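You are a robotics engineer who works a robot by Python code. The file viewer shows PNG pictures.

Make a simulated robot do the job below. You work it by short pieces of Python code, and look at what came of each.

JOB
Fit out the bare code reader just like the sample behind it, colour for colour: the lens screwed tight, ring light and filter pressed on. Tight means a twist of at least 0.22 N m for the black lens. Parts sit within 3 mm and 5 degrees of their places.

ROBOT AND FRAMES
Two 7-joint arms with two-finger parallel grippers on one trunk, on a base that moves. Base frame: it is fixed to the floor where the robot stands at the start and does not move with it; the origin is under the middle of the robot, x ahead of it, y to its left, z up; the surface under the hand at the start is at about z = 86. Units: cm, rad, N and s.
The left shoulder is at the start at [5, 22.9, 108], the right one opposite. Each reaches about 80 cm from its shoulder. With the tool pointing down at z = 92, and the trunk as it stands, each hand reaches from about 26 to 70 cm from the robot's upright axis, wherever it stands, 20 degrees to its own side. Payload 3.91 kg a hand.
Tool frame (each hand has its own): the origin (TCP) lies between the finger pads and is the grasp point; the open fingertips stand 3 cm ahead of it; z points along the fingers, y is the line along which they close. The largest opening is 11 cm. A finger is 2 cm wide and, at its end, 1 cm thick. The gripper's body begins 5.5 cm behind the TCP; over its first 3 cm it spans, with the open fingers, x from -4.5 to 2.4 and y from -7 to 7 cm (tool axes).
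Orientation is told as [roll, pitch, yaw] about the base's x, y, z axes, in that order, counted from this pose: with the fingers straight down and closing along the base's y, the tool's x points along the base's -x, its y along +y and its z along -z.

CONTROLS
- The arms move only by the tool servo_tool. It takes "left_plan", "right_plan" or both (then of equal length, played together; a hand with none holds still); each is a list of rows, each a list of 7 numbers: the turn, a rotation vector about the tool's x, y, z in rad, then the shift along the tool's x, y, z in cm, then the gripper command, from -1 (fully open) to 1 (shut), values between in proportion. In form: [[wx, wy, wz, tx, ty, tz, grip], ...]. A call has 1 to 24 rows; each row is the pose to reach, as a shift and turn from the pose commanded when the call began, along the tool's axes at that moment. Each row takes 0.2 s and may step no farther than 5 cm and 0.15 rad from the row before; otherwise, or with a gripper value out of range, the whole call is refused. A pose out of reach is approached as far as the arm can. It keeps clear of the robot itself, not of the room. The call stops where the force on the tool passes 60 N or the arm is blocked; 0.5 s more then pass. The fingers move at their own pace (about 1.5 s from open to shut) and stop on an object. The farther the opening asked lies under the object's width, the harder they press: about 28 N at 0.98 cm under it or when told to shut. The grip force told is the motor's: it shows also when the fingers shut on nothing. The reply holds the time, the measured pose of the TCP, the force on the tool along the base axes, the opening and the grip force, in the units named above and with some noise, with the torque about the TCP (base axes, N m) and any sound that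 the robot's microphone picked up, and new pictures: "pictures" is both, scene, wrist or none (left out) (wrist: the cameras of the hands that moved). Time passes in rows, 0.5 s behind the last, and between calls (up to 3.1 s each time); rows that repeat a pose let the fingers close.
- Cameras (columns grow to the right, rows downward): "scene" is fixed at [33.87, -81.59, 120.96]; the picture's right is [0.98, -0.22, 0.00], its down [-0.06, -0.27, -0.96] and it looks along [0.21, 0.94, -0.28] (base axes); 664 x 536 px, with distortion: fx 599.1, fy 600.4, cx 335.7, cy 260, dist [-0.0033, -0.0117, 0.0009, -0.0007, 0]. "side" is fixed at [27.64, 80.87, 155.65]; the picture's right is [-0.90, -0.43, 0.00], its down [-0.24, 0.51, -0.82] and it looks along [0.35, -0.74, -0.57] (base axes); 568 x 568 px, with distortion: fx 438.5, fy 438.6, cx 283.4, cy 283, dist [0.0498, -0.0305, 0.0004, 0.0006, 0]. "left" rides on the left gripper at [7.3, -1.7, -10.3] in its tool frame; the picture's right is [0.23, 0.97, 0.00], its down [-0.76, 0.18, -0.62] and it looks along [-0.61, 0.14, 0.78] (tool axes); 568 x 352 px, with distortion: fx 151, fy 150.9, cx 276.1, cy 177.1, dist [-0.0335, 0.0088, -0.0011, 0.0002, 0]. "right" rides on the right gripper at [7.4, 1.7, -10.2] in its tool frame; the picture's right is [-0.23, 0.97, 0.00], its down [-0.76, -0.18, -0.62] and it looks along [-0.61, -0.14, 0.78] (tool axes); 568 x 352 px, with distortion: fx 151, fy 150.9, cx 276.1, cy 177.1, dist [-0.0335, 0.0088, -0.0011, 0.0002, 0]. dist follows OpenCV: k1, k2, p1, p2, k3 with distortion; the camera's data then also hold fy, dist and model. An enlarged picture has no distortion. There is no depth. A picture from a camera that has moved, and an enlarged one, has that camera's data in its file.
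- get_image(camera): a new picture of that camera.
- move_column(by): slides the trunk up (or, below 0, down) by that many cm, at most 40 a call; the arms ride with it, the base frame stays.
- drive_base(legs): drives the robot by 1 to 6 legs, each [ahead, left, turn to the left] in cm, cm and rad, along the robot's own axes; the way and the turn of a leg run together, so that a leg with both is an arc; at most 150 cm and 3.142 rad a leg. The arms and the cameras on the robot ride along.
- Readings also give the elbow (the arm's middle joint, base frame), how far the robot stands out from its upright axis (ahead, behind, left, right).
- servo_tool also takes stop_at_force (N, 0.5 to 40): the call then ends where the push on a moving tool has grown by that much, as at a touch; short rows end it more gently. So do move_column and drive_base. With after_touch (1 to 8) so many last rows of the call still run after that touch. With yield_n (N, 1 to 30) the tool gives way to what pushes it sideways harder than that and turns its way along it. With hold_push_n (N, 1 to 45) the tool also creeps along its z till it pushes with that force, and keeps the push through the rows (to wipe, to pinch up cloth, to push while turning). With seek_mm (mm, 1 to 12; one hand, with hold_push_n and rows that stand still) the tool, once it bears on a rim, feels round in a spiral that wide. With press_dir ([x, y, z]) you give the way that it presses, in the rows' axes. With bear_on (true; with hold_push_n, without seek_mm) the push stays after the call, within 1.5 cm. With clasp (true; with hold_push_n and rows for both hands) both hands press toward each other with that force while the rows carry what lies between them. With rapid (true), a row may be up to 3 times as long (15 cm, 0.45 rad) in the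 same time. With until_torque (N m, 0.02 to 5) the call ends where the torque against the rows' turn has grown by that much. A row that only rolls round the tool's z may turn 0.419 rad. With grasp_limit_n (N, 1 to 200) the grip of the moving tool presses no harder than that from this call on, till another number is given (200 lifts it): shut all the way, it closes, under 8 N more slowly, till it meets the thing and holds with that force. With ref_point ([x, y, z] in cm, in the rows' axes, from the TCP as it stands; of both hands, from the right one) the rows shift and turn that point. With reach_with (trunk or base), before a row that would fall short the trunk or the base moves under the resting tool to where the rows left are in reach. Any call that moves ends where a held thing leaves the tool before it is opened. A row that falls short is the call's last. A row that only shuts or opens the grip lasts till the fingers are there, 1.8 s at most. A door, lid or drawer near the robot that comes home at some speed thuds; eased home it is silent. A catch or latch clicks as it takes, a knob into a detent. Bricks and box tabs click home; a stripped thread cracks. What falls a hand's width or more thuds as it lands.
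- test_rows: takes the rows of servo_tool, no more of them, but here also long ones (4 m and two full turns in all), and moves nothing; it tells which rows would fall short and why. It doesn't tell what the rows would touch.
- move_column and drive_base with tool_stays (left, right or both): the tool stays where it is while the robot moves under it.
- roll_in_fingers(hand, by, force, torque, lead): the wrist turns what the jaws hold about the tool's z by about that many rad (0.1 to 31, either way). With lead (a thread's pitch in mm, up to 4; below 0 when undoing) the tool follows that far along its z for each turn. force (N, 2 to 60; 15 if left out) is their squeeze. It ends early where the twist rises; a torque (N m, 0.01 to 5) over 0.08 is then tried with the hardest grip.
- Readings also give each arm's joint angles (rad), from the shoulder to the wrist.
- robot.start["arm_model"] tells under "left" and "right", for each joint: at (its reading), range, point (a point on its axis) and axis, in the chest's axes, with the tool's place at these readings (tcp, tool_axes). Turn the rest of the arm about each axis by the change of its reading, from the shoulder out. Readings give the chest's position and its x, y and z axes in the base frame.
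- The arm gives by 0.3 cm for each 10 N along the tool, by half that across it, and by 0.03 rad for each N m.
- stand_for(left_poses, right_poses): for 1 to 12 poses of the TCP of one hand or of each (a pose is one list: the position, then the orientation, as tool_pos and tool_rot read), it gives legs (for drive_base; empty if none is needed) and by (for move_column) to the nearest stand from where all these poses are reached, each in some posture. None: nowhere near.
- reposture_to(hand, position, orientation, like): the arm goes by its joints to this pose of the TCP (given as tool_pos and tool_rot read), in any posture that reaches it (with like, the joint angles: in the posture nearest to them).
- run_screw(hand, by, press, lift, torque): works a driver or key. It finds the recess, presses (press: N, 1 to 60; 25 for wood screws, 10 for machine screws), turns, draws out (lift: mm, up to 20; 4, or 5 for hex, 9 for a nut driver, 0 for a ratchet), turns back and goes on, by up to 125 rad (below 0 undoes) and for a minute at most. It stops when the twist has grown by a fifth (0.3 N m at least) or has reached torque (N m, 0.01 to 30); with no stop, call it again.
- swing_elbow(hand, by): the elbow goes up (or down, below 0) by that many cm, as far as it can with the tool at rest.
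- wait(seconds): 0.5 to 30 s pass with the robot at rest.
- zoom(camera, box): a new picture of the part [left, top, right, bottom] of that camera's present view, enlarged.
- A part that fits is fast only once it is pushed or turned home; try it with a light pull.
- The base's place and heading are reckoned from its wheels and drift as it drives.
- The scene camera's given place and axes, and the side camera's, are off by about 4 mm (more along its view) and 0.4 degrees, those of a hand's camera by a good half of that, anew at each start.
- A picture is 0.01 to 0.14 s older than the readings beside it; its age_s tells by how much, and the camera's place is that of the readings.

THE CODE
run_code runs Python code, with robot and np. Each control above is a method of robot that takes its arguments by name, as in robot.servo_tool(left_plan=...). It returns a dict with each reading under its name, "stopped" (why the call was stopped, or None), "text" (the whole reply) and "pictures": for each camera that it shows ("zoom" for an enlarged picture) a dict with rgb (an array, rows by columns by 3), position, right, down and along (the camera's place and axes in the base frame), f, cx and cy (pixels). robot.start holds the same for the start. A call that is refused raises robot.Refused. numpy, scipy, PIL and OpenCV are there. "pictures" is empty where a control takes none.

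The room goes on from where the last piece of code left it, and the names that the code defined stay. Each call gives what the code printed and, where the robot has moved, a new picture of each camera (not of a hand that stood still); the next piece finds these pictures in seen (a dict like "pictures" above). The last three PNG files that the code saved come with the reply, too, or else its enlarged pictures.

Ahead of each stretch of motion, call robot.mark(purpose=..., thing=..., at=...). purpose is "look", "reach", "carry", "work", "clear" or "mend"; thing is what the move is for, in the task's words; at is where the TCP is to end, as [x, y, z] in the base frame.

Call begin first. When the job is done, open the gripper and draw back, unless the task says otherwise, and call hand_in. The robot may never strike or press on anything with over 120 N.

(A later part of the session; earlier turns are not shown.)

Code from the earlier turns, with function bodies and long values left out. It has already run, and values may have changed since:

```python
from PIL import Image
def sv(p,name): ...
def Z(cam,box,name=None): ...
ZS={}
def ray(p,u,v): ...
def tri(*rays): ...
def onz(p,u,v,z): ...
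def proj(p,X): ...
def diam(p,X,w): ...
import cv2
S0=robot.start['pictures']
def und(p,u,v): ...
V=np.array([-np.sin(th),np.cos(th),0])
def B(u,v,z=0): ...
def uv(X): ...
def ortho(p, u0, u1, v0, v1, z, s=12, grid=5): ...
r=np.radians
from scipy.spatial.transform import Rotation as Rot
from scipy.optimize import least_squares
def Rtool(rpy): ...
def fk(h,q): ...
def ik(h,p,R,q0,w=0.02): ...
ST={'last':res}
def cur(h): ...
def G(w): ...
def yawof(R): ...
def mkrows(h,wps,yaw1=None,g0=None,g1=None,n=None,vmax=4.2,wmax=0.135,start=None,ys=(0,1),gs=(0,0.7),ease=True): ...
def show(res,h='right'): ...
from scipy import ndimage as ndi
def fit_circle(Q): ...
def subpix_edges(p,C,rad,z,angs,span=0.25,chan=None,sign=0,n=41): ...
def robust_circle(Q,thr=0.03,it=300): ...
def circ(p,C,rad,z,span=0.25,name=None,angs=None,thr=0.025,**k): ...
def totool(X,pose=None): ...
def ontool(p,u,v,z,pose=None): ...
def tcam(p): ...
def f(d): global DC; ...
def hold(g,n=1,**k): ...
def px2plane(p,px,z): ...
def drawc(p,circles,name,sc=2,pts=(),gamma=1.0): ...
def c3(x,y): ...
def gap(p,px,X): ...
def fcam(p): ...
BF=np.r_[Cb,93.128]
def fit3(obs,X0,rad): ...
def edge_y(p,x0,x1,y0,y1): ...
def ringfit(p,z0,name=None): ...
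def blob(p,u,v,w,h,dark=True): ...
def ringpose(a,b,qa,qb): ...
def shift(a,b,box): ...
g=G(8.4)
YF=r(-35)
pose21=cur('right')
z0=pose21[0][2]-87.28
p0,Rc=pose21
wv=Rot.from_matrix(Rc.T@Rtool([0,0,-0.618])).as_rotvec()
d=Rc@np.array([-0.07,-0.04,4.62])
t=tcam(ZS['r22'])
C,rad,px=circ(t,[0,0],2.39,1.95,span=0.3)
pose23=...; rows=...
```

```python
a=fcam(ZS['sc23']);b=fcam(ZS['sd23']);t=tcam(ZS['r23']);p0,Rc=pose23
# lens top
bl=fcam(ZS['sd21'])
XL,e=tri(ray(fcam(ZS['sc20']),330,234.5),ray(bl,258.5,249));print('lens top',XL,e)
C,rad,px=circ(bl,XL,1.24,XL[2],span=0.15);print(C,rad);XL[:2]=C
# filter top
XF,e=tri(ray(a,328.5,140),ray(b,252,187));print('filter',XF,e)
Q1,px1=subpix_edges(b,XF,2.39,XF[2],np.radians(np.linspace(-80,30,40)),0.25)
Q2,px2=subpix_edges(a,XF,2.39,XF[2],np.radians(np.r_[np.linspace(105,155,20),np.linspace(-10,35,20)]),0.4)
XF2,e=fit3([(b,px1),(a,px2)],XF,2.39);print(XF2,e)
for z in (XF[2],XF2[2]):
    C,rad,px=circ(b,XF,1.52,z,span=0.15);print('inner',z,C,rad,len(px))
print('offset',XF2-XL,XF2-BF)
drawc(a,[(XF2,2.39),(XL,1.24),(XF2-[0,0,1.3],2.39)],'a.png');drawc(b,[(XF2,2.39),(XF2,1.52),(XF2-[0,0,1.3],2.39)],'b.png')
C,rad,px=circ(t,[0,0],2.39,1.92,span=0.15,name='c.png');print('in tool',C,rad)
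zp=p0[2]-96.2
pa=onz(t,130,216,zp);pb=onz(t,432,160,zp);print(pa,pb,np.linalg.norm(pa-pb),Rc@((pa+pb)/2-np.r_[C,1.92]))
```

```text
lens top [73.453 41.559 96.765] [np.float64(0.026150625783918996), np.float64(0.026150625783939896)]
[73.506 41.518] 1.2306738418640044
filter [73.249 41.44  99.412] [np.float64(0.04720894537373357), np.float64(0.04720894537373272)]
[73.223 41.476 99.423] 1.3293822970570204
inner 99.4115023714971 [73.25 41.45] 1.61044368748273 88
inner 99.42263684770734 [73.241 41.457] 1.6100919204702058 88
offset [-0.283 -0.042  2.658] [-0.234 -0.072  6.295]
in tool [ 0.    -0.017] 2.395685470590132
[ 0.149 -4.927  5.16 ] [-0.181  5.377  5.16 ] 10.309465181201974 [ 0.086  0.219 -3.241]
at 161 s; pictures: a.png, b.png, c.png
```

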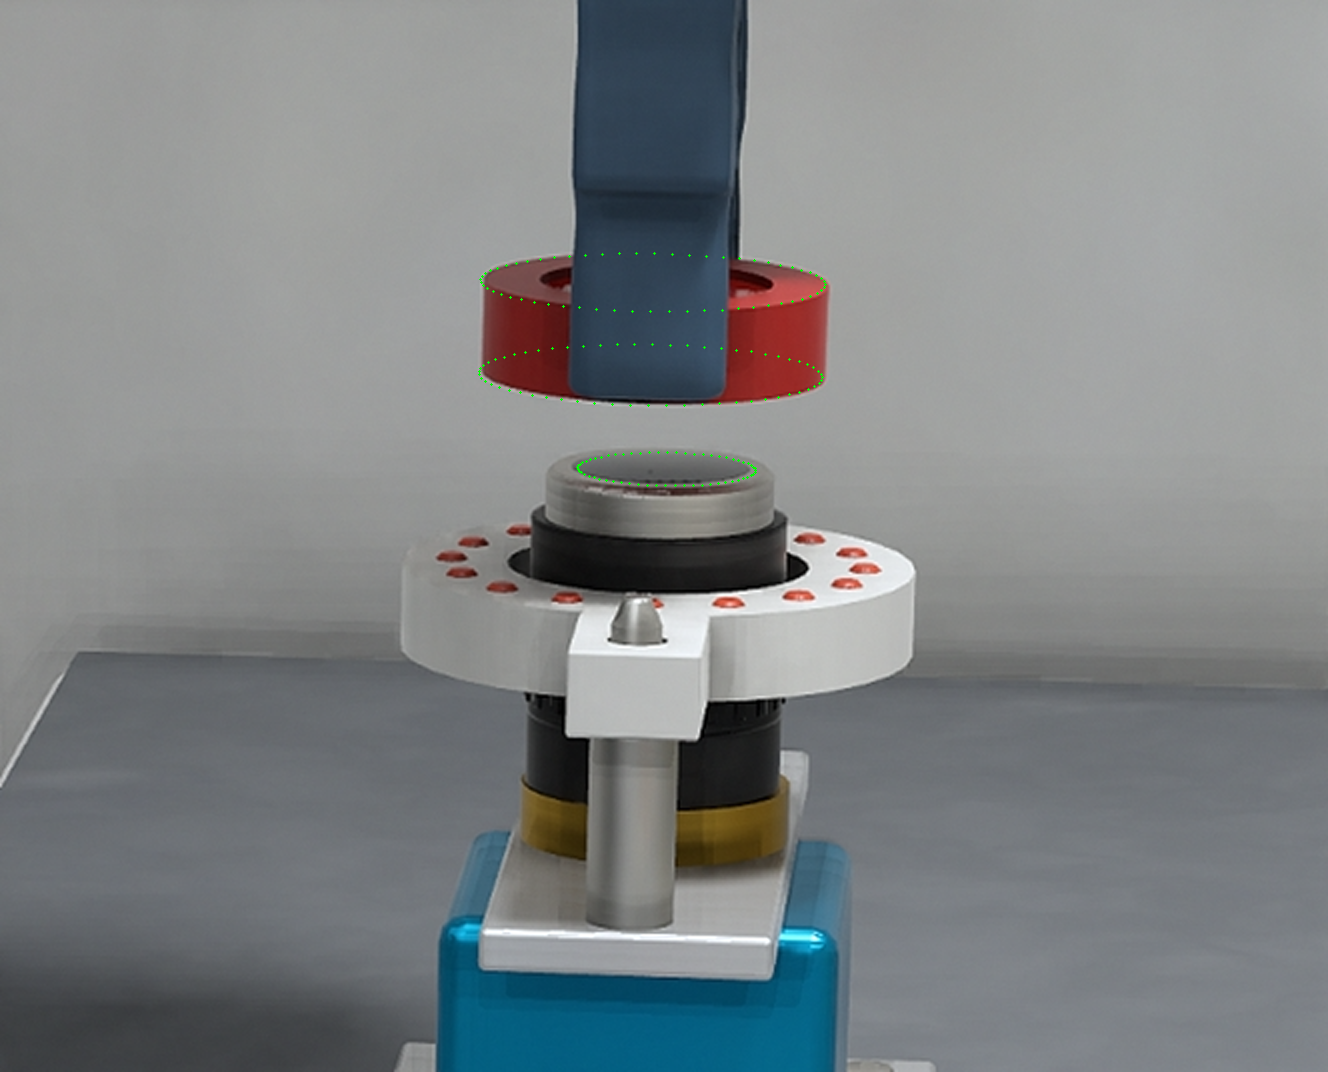

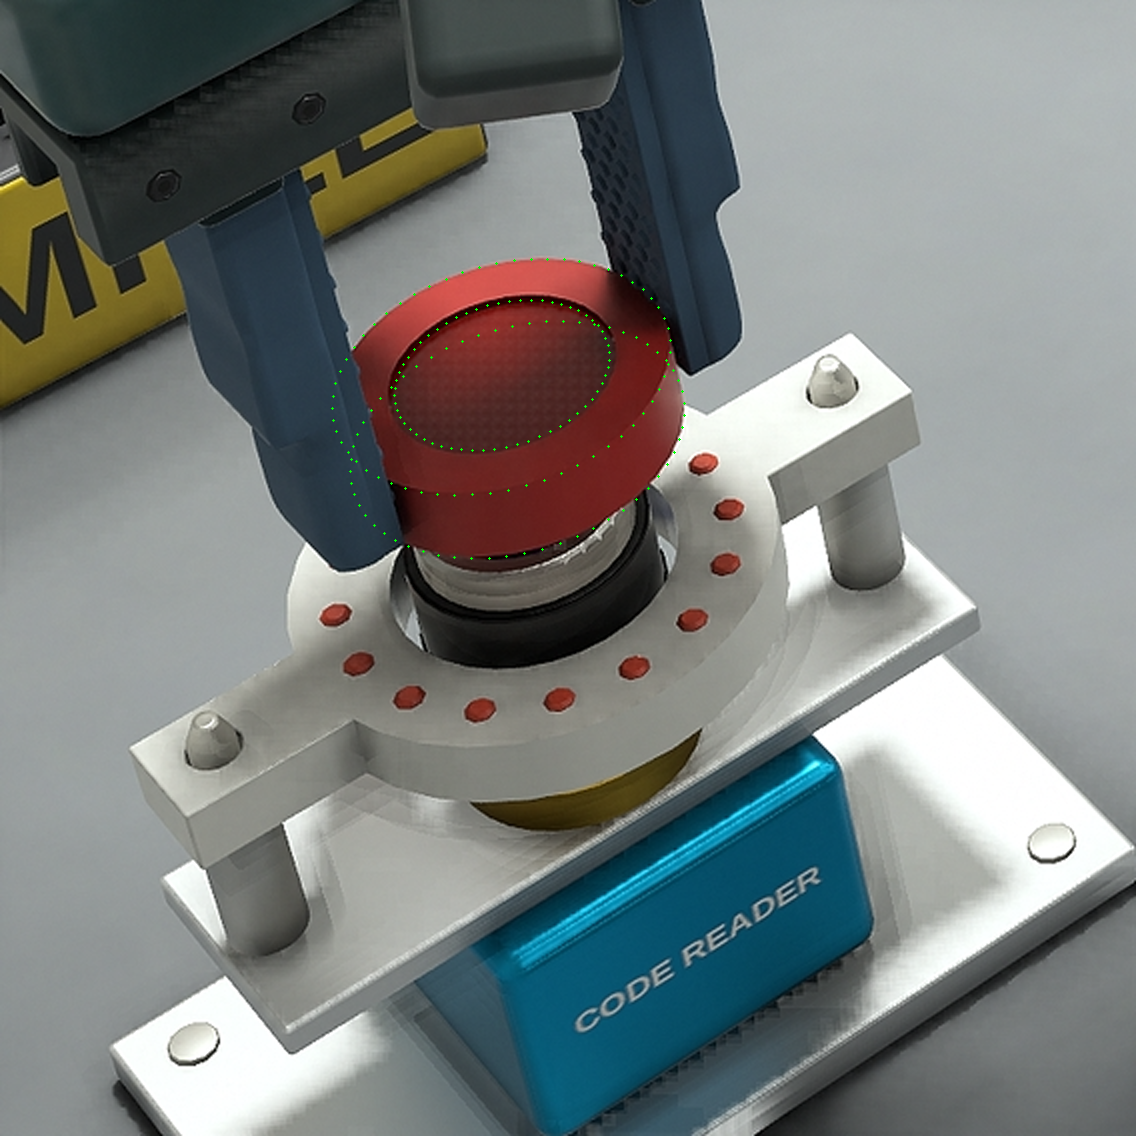

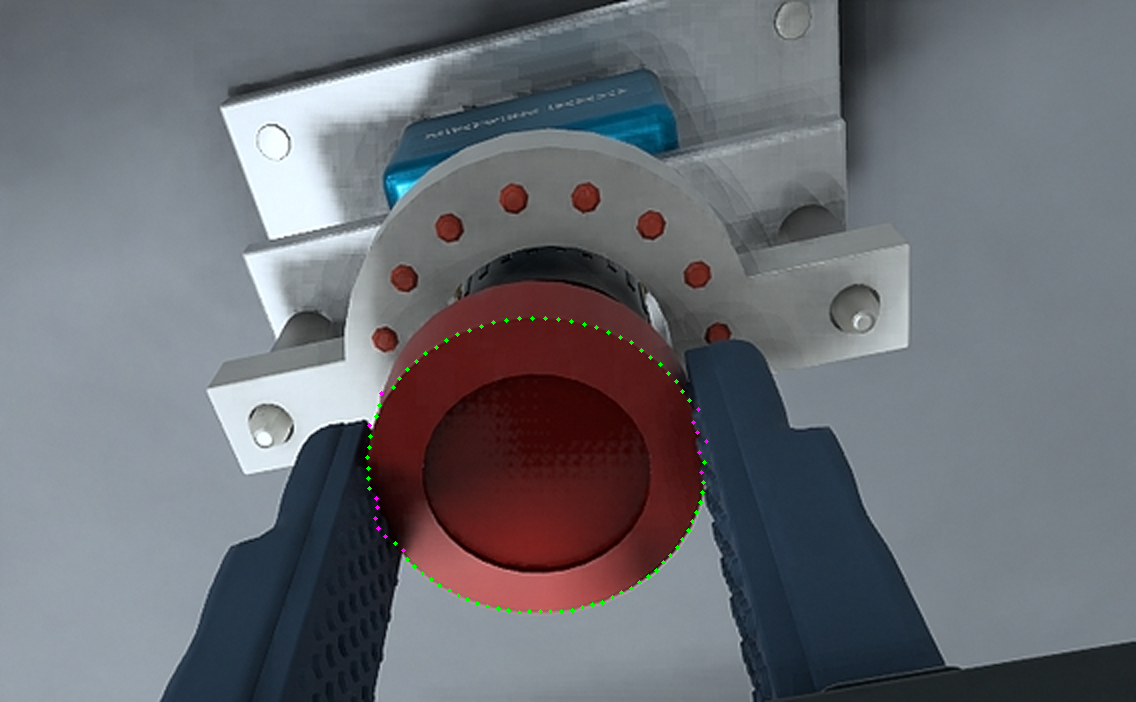

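```python
ZS['r23b']=Z('right',[220,95,340,170]);tb=tcam(ZS['r23b'])
for z in (5.6,5.7,5.8):
    h1=circ(tb,[0.05,-4.95],0.395,z,span=0.2,thr=0.015);h2=circ(tb,[-0.15,5.38],0.395,z,span=0.2,thr=0.015)
    Co,ro,px=circ(tb,[-0.05,0.2],3.574,z,span=0.2,angs=np.radians(np.linspace(-60,60,60)),name='a.png')
    Q=px2plane(tb,px,z);c2=least_squares(lambda c:np.linalg.norm(Q[:,:2]-c,axis=1)-3.574,Co).x
    m=(h1[0]+h2[0])/2
    print(z,h1[:2],h2[:2],np.linalg.norm(h1[0]-h2[0]),'mid',m,'rim',Co,ro,c2,Rc@(np.r_[m,z]-[0,-0.017,1.92]))
drawc(tb,[(np.r_[h1[0],z],h1[1]),(np.r_[h2[0],z],h2[1])],'b.png')
# scene: horizontal silhouettes
def sil(p,y0,y1,xl,xr):
    im=p['rgb'].astype(float)[y0:y1].mean(0);g=np.linalg.norm(ndi.gaussian_filter1d(im,0.8,axis=0,order=1),axis=1);o=[]
    for x in (xl,xr):
        i=x-6+np.argmax(g[x-6:x+7]);o.append(i+(g[i-1]-g[i+1])/(2*(g[i-1]-2*g[i]+g[i+1])))
    return np.mean(o),(y0+y1-1)/2,o[1]-o[0]
for n,args in (('filter',(160,176,241,414)),('silver',(243,252,273,387)),('barrel',(266,274,266,393))):
    u,v,w=sil(a,*args);o,d=ray(a,u,v);X=o+d*((BF-o)@V)/(d@V);print(n,u,w,uv(X))
print(uv(BF),uv(np.array([73.245,41.455,99.4])))
```

```text
5.6 (array([ 0.052, -4.869]), np.float64(0.40881293787602313)) (array([-0.148,  5.329]), np.float64(0.4143715412289782)) 10.199840975212526 mid [-0.048  0.23 ] rim [0.428 0.332] 3.296662685973125 [0.108 0.325] [ 0.116  0.213 -3.681]
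5.7 (array([ 0.007, -4.912]), np.float64(0.4125322431650476)) (array([-0.194,  5.352]), np.float64(0.41696493493596337)) 10.265517229369209 mid [-0.093  0.22 ] rim [0.375 0.325] 3.3273737063744004 [0.092 0.327] [ 0.155  0.188 -3.781]
5.8 (array([-0.037, -4.953]), np.float64(0.41510074557949816)) (array([-0.239,  5.374]), np.float64(0.41954858086635427)) 10.329451552751797 mid [-0.138  0.211] rim [0.382 0.318] 3.303710721014397 [0.072 0.307] [ 0.194  0.164 -3.881]
filter 326.86119855182943 171.81755624638444 [54.434 64.356 98.641]
silver 329.37691999844384 114.061224650864 [54.557 64.356 96.393]
barrel 328.9879217408132 127.62487387095439 [54.561 64.356 95.753]
[54.592 64.356 93.128] [54.426 64.197 99.4  ]
at 161 s; pictures: a.png, b.png
```

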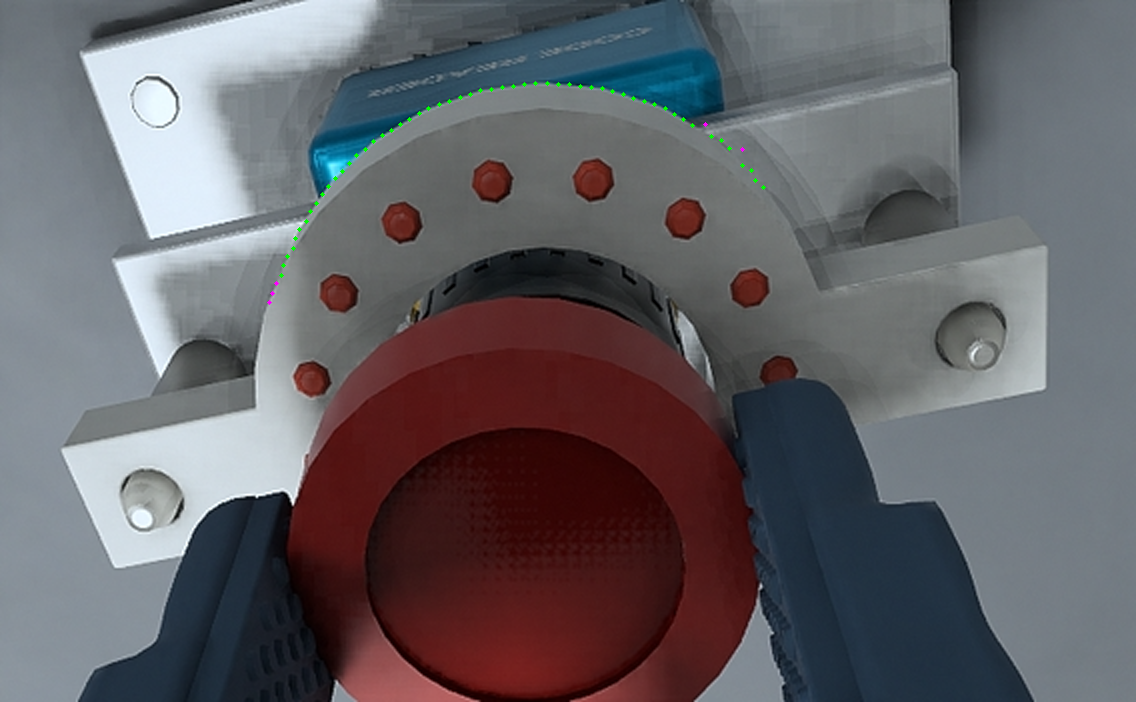

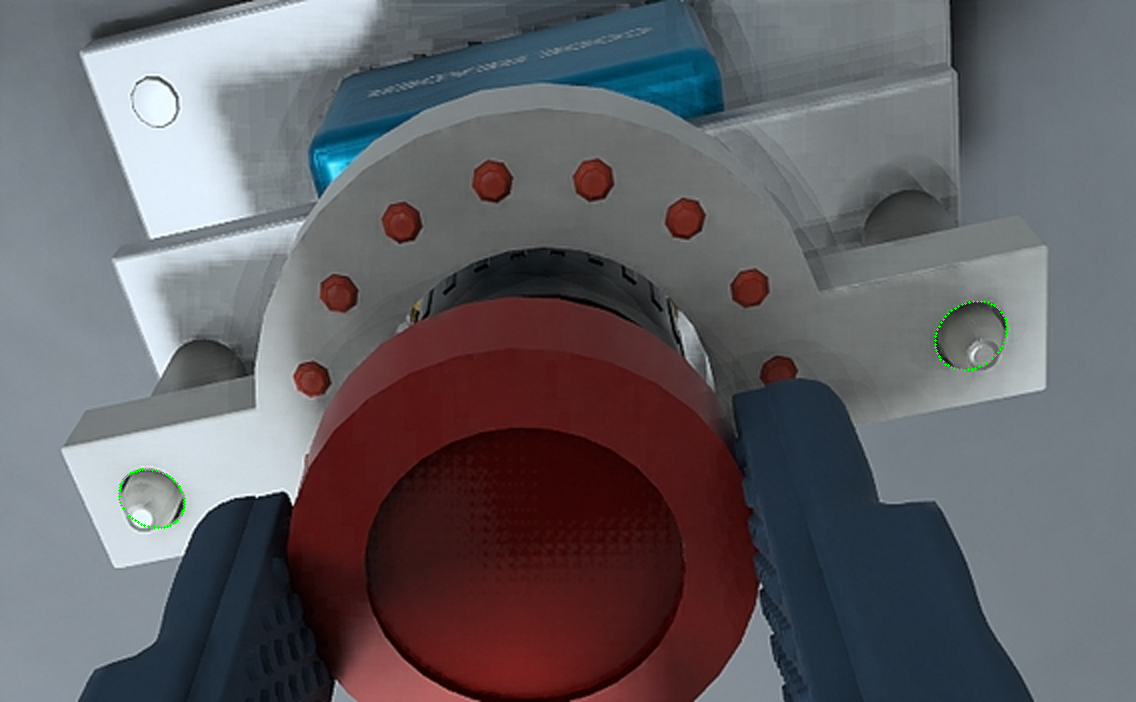

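```python
robot.mark(purpose="carry",thing="red filter",at=[74.25,41.62,99.4])
p0,Rc=pose23
wv=Rot.from_matrix(Rc.T@Rtool([0,0.001,-0.346])).as_rotvec()
rows=[]
for fr,dz in [(0.7,0.3),(1,0.7),(1,1.05),(1,1.3),(1,1.5),(1,1.7),(1,1.9),(1,2.1),(1,2.3),(1,2.45)]:
    rows.append([float(x) for x in [*(wv*fr),*(Rc.T@np.array([0.19*fr,0.125*fr,-dz])),1.0]])
show(robot.servo_tool(right_plan=rows,stop_at_force=6,ref_point=[0,0,3.0]))
pose24=cur('right')
ZS['r24']=Z('right',[200,85,360,190],'a.png')
ZS['sc24']=Z('scene',[345,175,430,244],'b.png')
ZS['sd24']=Z('side',[100,335,195,430],'c.png')
```

```text
t: 162.6
right_tool_pos: [74.38, 41.57, 100.08]
right_tool_rot: [0.0, 0.003, -0.346]
right_ft_force: [-0.1, -0.9, 0.4]
right_wrist_torque: [-0.01, 0.03, -0.01]
right_width: 4.6
right_gripper_force: 28.0
right_joint angles: [1.778, -0.031, -1.489, 1.239, -1.393, 1.709, -1.492]
right_elbow: [64.89, 13.64, 114.75]
right joints allow a turn about the tool's z of: [4.887, -1.396]
robot x, y, heading: [29.57, 33.6, 0.011]
chest position: [29.25, 33.15, 108.05]
stopped in row 6 (right hand): the force on the tool changed by as much as was asked; the commanded pose now lies on the row's line, as far along as the tool got
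at 163 s; pictures: scene, right, side, a.png, b.png, c.png
```

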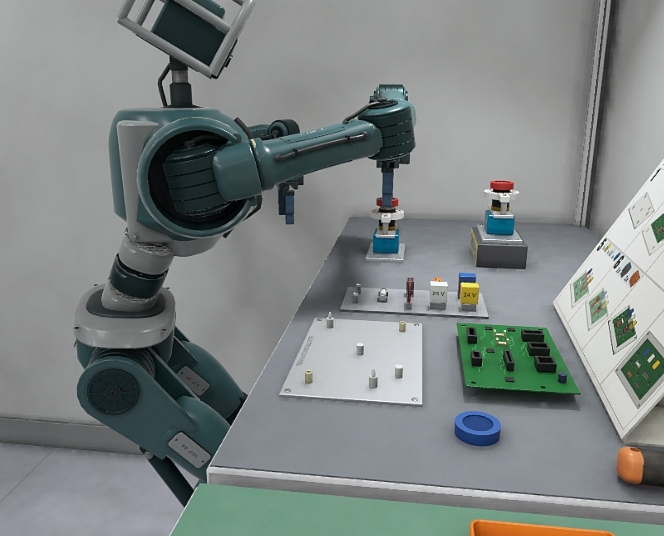

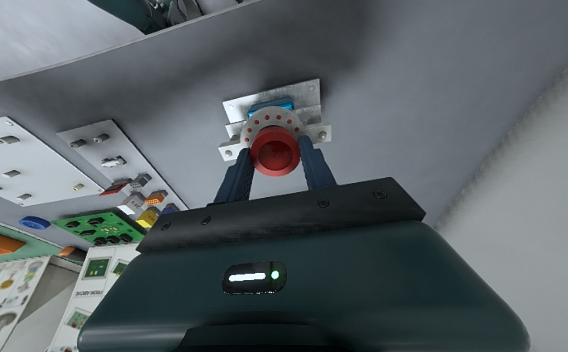

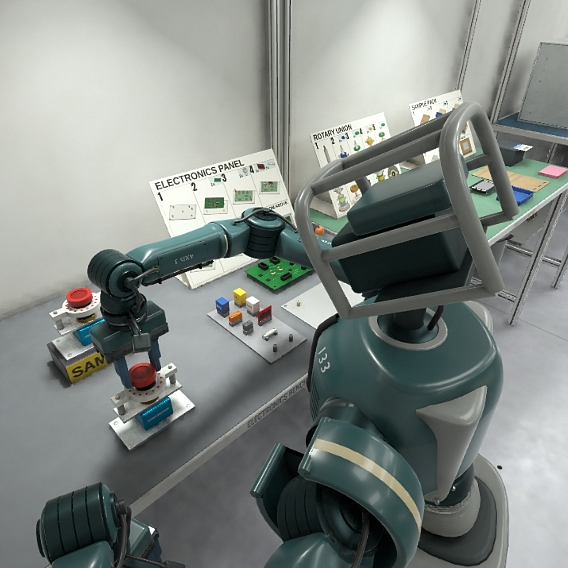

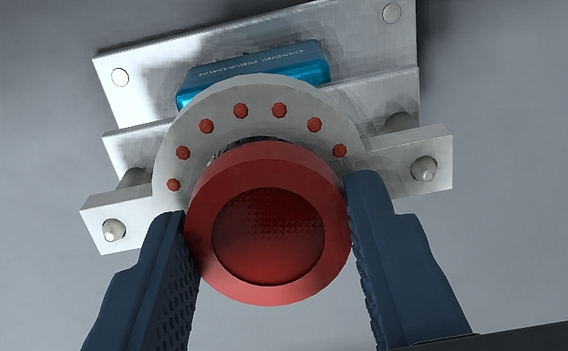

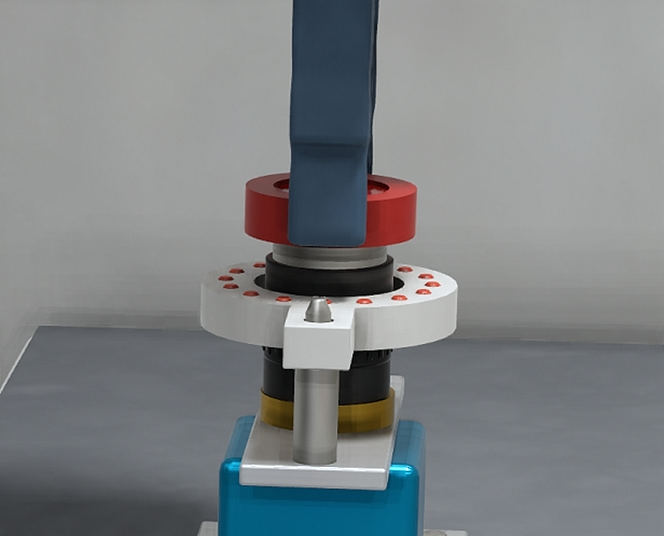

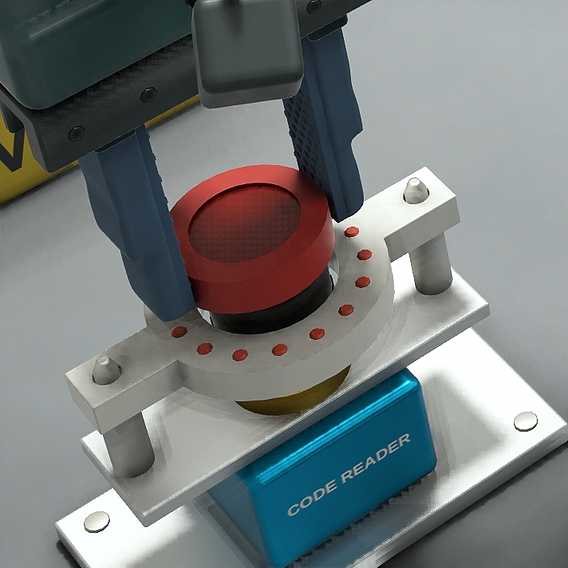

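```python
a=fcam(ZS['sc24']);b=fcam(ZS['sd24']);p0,Rc=pose24
for n,args in (('filter',(205,221,245,416)),('barrel',(266,274,266,393))):
    u,v,w=sil(a,*args);o,d=ray(a,u,v);X=o+d*((BF-o)@V)/(d@V);print(n,u,w,uv(X))
dz=shift(ZS['sc23'],dict(rgb=np.roll(ZS['sc24']['rgb'],(-45,-3),(0,1))),(232,120,290,200));print(dz)
zf=XF2[2]-(45+dz[1])/ (a['f']/((BF-a['position'])@a['along']))/np.cos(r(10));print(zf)
C,rad,px=circ(b,[73.46,41.54],1.61,zf,span=0.2,name='a.png');print(C,rad,uv(np.r_[C,zf]),uv(XL),uv(BF))
ZS['r24b']=Z('right',[215,100,340,175]);tb=tcam(ZS['r24b'])
for z in (4.45,4.55):
    h1=circ(tb,[0.15,-5.17],0.395,z,span=0.2,thr=0.015);h2=circ(tb,[-0.05,5.17],0.395,z,span=0.2,thr=0.015)
    m=(h1[0]+h2[0])/2
    print(z,h1[:2],h2[:2],np.linalg.norm(h1[0]-h2[0]),'mid',m)
drawc(tb,[(np.r_[h1[0],z],h1[1]),(np.r_[h2[0],z],h2[1])],'b.png')
print(circ(tb,[0,0],2.39,1.92,span=0.15)[:2])
```

```text
filter 330.0352098290018 170.85896863038232 [54.552 64.356 97.373]
barrel 328.9538175449307 127.42927323296055 [54.56  64.356 95.753]
[0.569 0.517]
98.11782605867592
[73.519 41.767] 1.6111922800840182 [54.575 64.584 98.118] [54.649 64.346 96.765] [54.592 64.356 93.128]
4.45 (array([ 0.14 , -5.351]), np.float64(0.40815249726452324)) (array([-0.07 ,  4.942]), np.float64(0.4253526298908713)) 10.294701167327865 mid [ 0.035 -0.204]
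4.55 (array([ 0.092, -5.398]), np.float64(0.4109780889003238)) (array([-0.116,  4.963]), np.float64(0.4268501831655659)) 10.363028809782609 mid [-0.012 -0.217]
(array([-0.005, -0.012]), np.float64(2.394971004566613))
at 163 s; pictures: a.png, b.png
```

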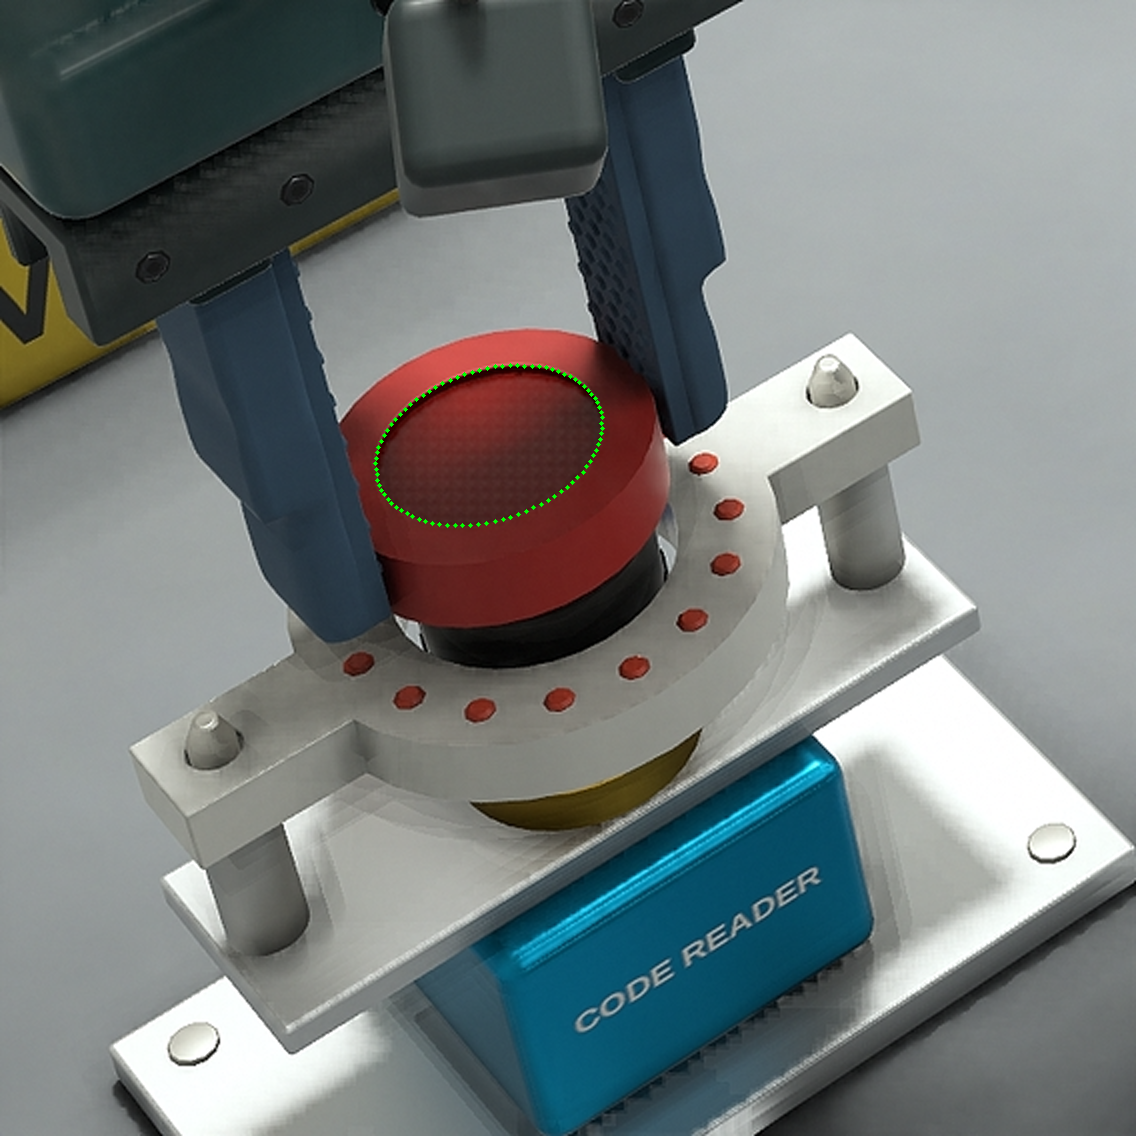

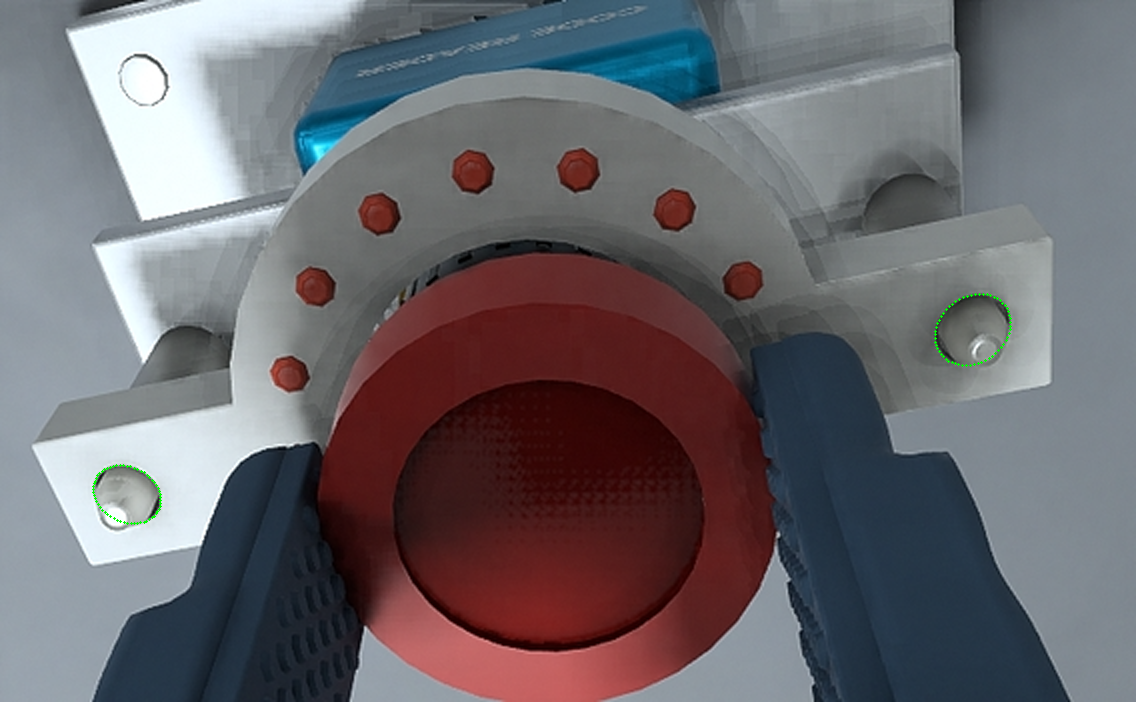

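```python
robot.mark(purpose="carry",thing="red filter",at=[74.3,41.4,100.05])
show(robot.servo_tool(right_plan=[[0,0,0,0,-0.12,0,1.0],[0,0,0,0,-0.21,0,1.0]]))
def foff():
    ZS['rb']=Z('right',[215,100,340,175]);tb=tcam(ZS['rb']);z=4.52;c1=[0.12,-5.25];c2=[-0.1,5.1]
    for it in range(2):
        h1=circ(tb,c1,0.40,z,span=0.2,thr=0.015);h2=circ(tb,c2,0.41,z,span=0.2,thr=0.015)
        d=np.linalg.norm(h1[0]-h2[0]);m=(h1[0]+h2[0])/2;print(z,d,m)
        c1,c2=h1[0],h2[0];z=(z+10.356)*10.345/d-10.356
    return m
m=foff()
ZS['sc25']=Z('scene',[345,175,430,244],'b.png');ZS['sd25']=Z('side',[100,335,195,430],'c.png')
a=fcam(ZS['sc25']);b=fcam(ZS['sd25'])
u,v,w=sil(a,205,221,245,416);o,d=ray(a,u,v);print(uv(o+d*((BF-o)@V)/(d@V)))
C,rad,px=circ(b,[73.46,41.54],1.61,zf,span=0.2);print(uv(np.r_[C,zf]))
```

```text
t: 163.1
right_tool_pos: [74.22, 41.53, 100.12]
right_tool_rot: [0.0, 0.003, -0.346]
right_ft_force: [-0.5, 0.3, 0.5]
right_wrist_torque: [0.0, 0.0, 0.0]
right_width: 4.6
right_gripper_force: 28.2
right_joint angles: [1.778, -0.023, -1.489, 1.251, -1.393, 1.709, -1.491]
right_elbow: [64.7, 13.22, 114.39]
right joints allow a turn about the tool's z of: [4.887, -1.396]
robot x, y, heading: [29.57, 33.6, 0.011]
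chest position: [29.26, 33.15, 108.05]
4.52 10.35831814327238 [ 0.104 -0.049]
4.500873275315589 10.3449001217511 [ 0.112 -0.047]
[54.657 64.356 97.375]
[54.673 64.454 98.118]
at 163 s; pictures: scene, side, b.png, c.png
```

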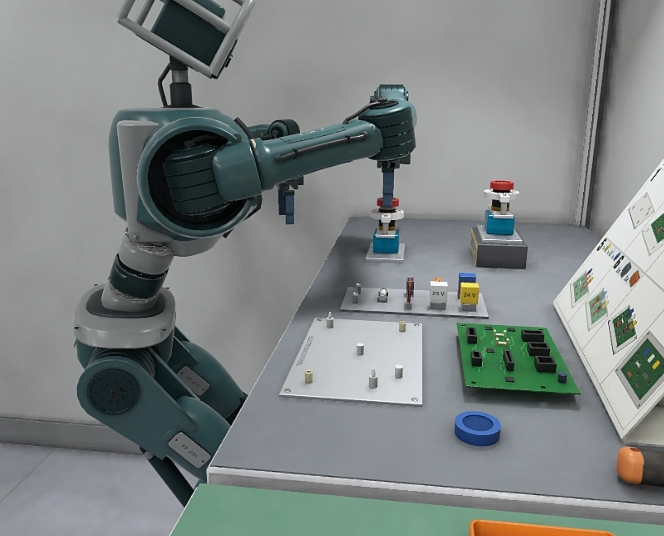

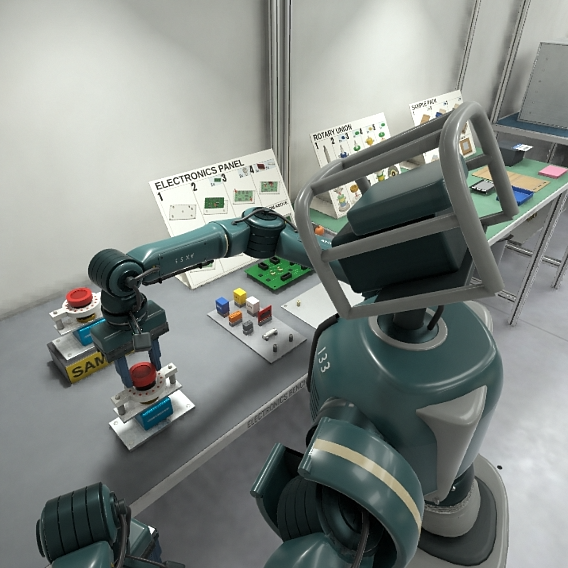

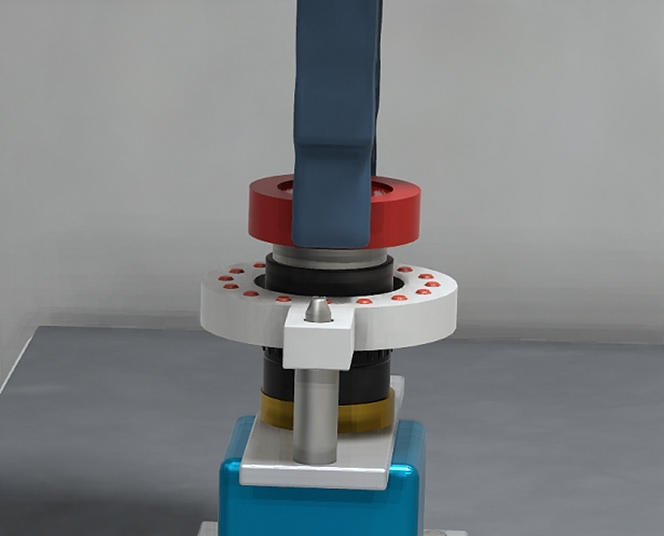

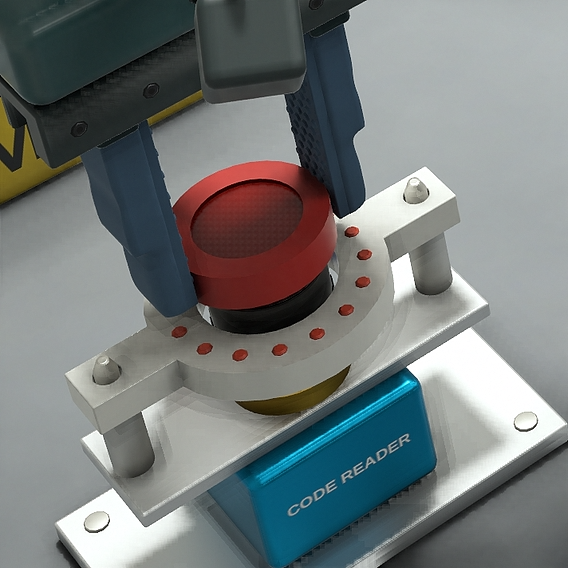

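```python
robot.mark(purpose="work",thing="red filter",at=[74.25,41.5,99.45])
try:
    res=robot.servo_tool(right_plan=[[0,0,0,0.08,-0.04,0,1.0]]*3,hold_push_n=14,seek_mm=3)
except robot.Refused as e:
    print('refused',e)
    res=robot.servo_tool(right_plan=[[0,0,0,0,0,0,1.0]]*3,hold_push_n=14,seek_mm=3)
show(res)
ZS['r26']=Z('right',[200,85,360,190],'a.png')
ZS['sc26']=Z('scene',[345,175,430,244],'b.png');ZS['sd26']=Z('side',[100,335,195,430],'c.png')
```

```text
t: 165.1
right_tool_pos: [74.3, 41.42, 99.51]
right_tool_rot: [0.0, -0.002, -0.346]
right_ft_force: [-2.8, 0.1, 0.4]
right_mean force: [0.95, 0.66, 8.21]
right_wrist_torque: [-0.02, 0.06, 0.0]
right_width: 4.6
right_gripper_force: 28.0
right_joint angles: [1.77, -0.021, -1.496, 1.267, -1.403, 1.695, -1.48]
right_elbow: [64.69, 13.06, 114.06]
right joints allow a turn about the tool's z of: [4.538, -1.396]
the right tool went since the first touch: [-0.02, 0.03, -0.08]
robot x, y, heading: [29.56, 33.6, 0.011]
chest position: [29.22, 33.15, 108.02]
heard: snap
stopped in row 3 (right hand): it sank and bears again, or is held from two sides; the commanded pose is now the measured one
at 165 s; pictures: scene, right, side, a.png, b.png, c.png
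```

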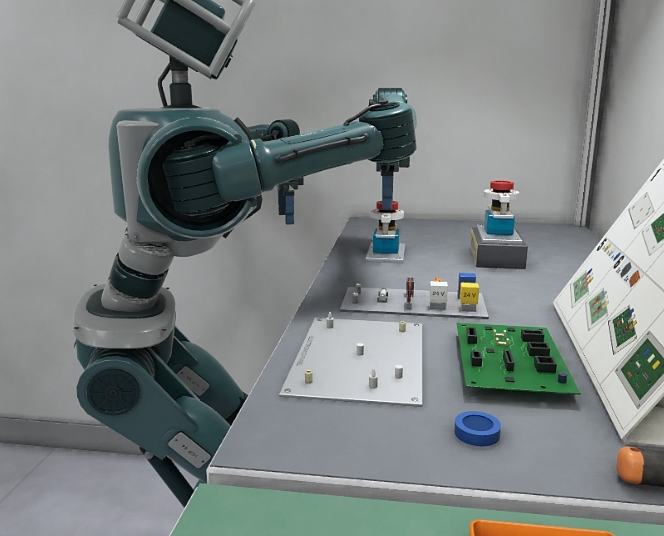

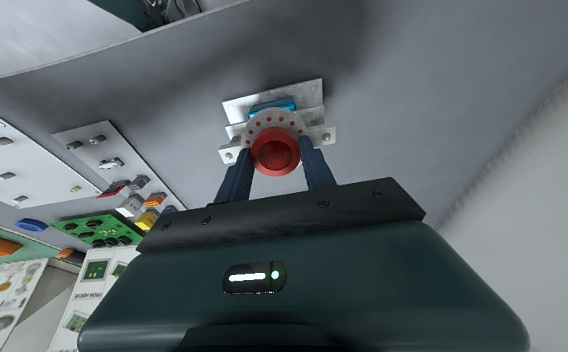

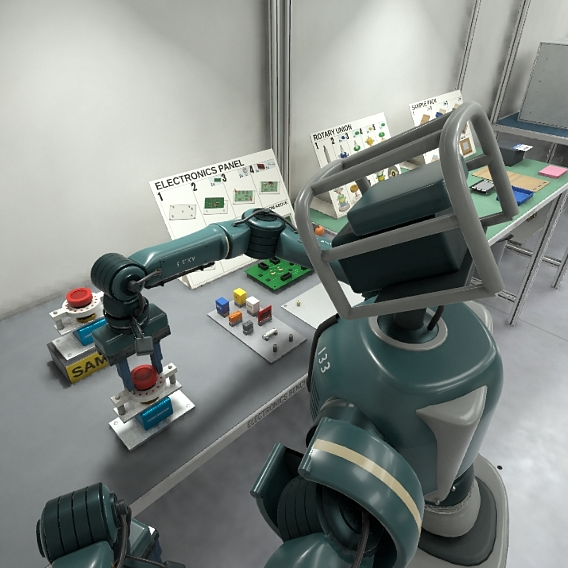

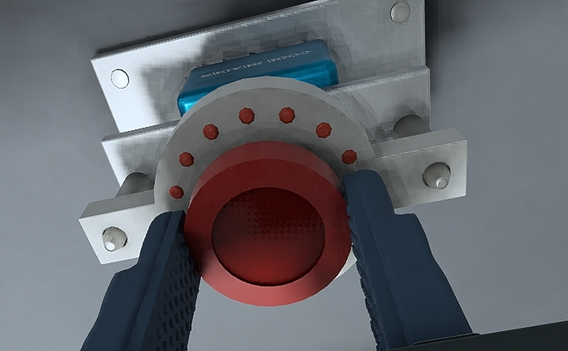

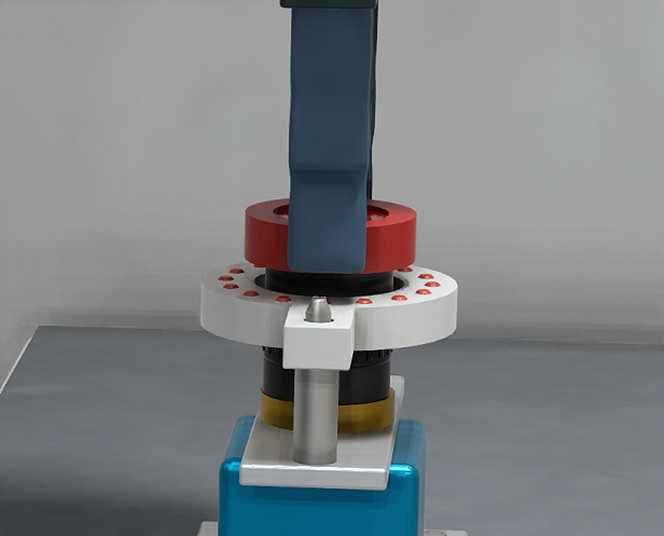

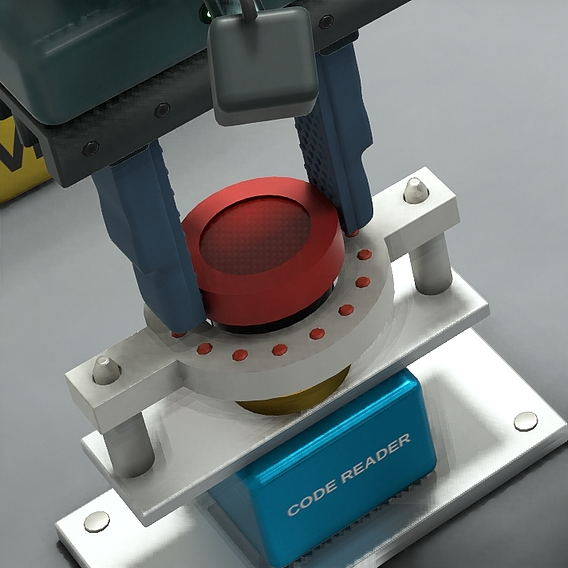

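```python
robot.mark(purpose="work",thing="red filter",at=[74.3,41.45,99.55])
show(robot.servo_tool(right_plan=[[0,0,0,0,0,z,1.0] for z in (-0.1,-0.2,-0.2,-0.2)]))
ZS['sc27']=Z('scene',[345,175,430,244],'a.png')
print(shift(ZS['sc26'],ZS['sc27'],(235,190,285,262)),shift(ZS['sc26'],ZS['sc27'],(370,190,425,262)))
```

```text
t: 166.0
right_tool_pos: [74.3, 41.42, 99.51]
right_tool_rot: [0.0, -0.002, -0.346]
right_ft_force: [-2.8, -0.4, -2.9]
right_mean force: [-2.31, 0.61, -2.6]
right_wrist_torque: [0.05, 0.04, -0.03]
right_width: 4.6
right_gripper_force: 27.9
right_joint angles: [1.77, -0.021, -1.496, 1.267, -1.403, 1.696, -1.48]
right_elbow: [64.75, 13.26, 114.15]
right joints allow a turn about the tool's z of: [4.538, -1.396]
robot x, y, heading: [29.56, 33.6, 0.011]
chest position: [29.24, 33.16, 108.05]
[ 0.031 -0.027] [0.045 0.053]
at 166 s; pictures: scene, side, a.png
```

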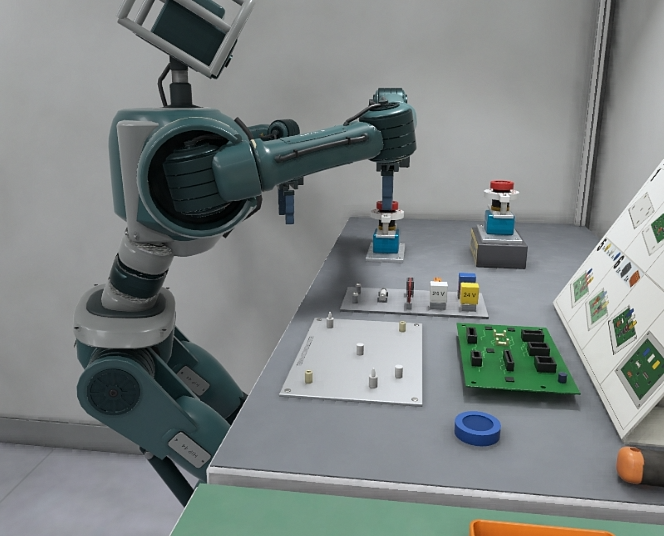

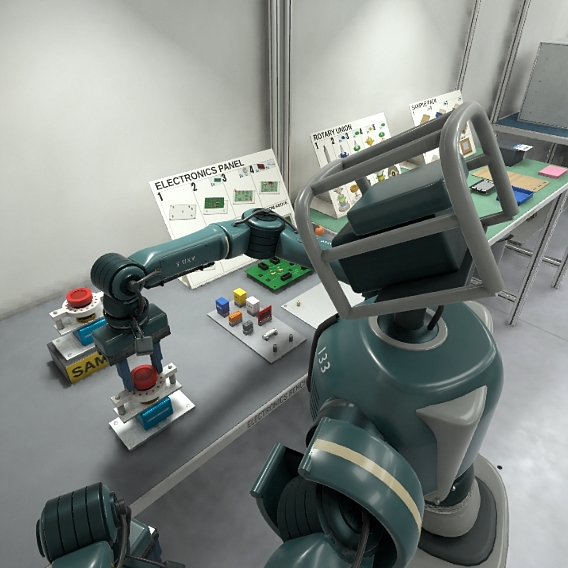

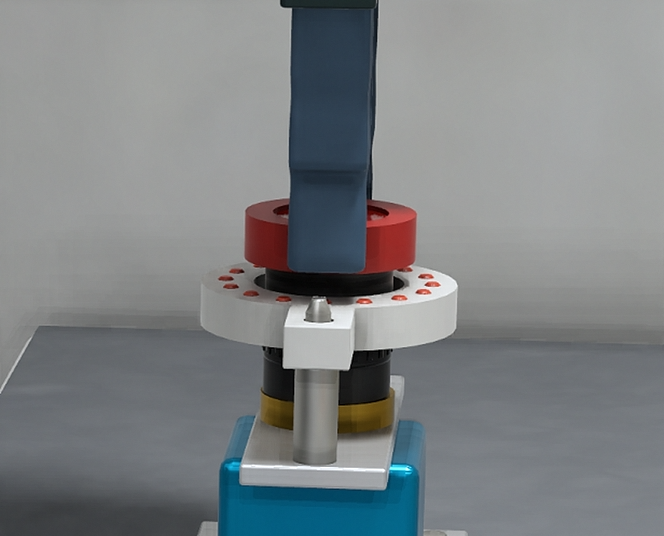

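```python
robot.mark(purpose="clear",thing="red filter",at=[68,31,111])
g=G(6.0)
rows=[[0,0,0,0,0,0,g]]+mkrows('right',[[74.3,41.42,104.5],[72.5,38.5,108.5],[68,31,111]],None,g,-1.0,gs=(0.35,1.0),vmax=3.5)
show(robot.servo_tool(right_plan=rows))
A=Z('scene',[350,185,425,265]);Bq=Z('scene',[463,172,538,252])
Image.fromarray(np.hstack([A['rgb'],Bq['rgb']])).save('a.png')
A2=Z('side',[100,345,200,455]);B2=Z('side',[40,275,140,385])
Image.fromarray(np.hstack([A2['rgb'],B2['rgb']])).save('b.png')
g=robot.get_image(camera='scene')['pictures']['scene']
Image.fromarray(np.hstack([S0['scene']['rgb'][160:536,200:664],g['rgb'][160:536,200:664]])).save('c.png')
```

```text
t: 168.7
right_tool_pos: [67.86, 31.03, 111.01]
right_tool_rot: [0.002, -0.004, -0.344]
right_ft_force: [0.0, 0.2, 0.4]
right_wrist_torque: [0.02, -0.02, -0.01]
right_width: 10.97
right_gripper_force: 0.0
right_joint angles: [2.073, 0.321, -1.477, 1.621, -1.075, 1.78, -1.41]
right_elbow: [60.75, 2.75, 122.79]
right joints allow a turn about the tool's z of: [5.061, -1.571]
robot x, y, heading: [29.56, 33.6, 0.011]
chest position: [29.24, 33.15, 108.0]
at 169 s; pictures: scene, right, side, a.png, b.png, c.png
```

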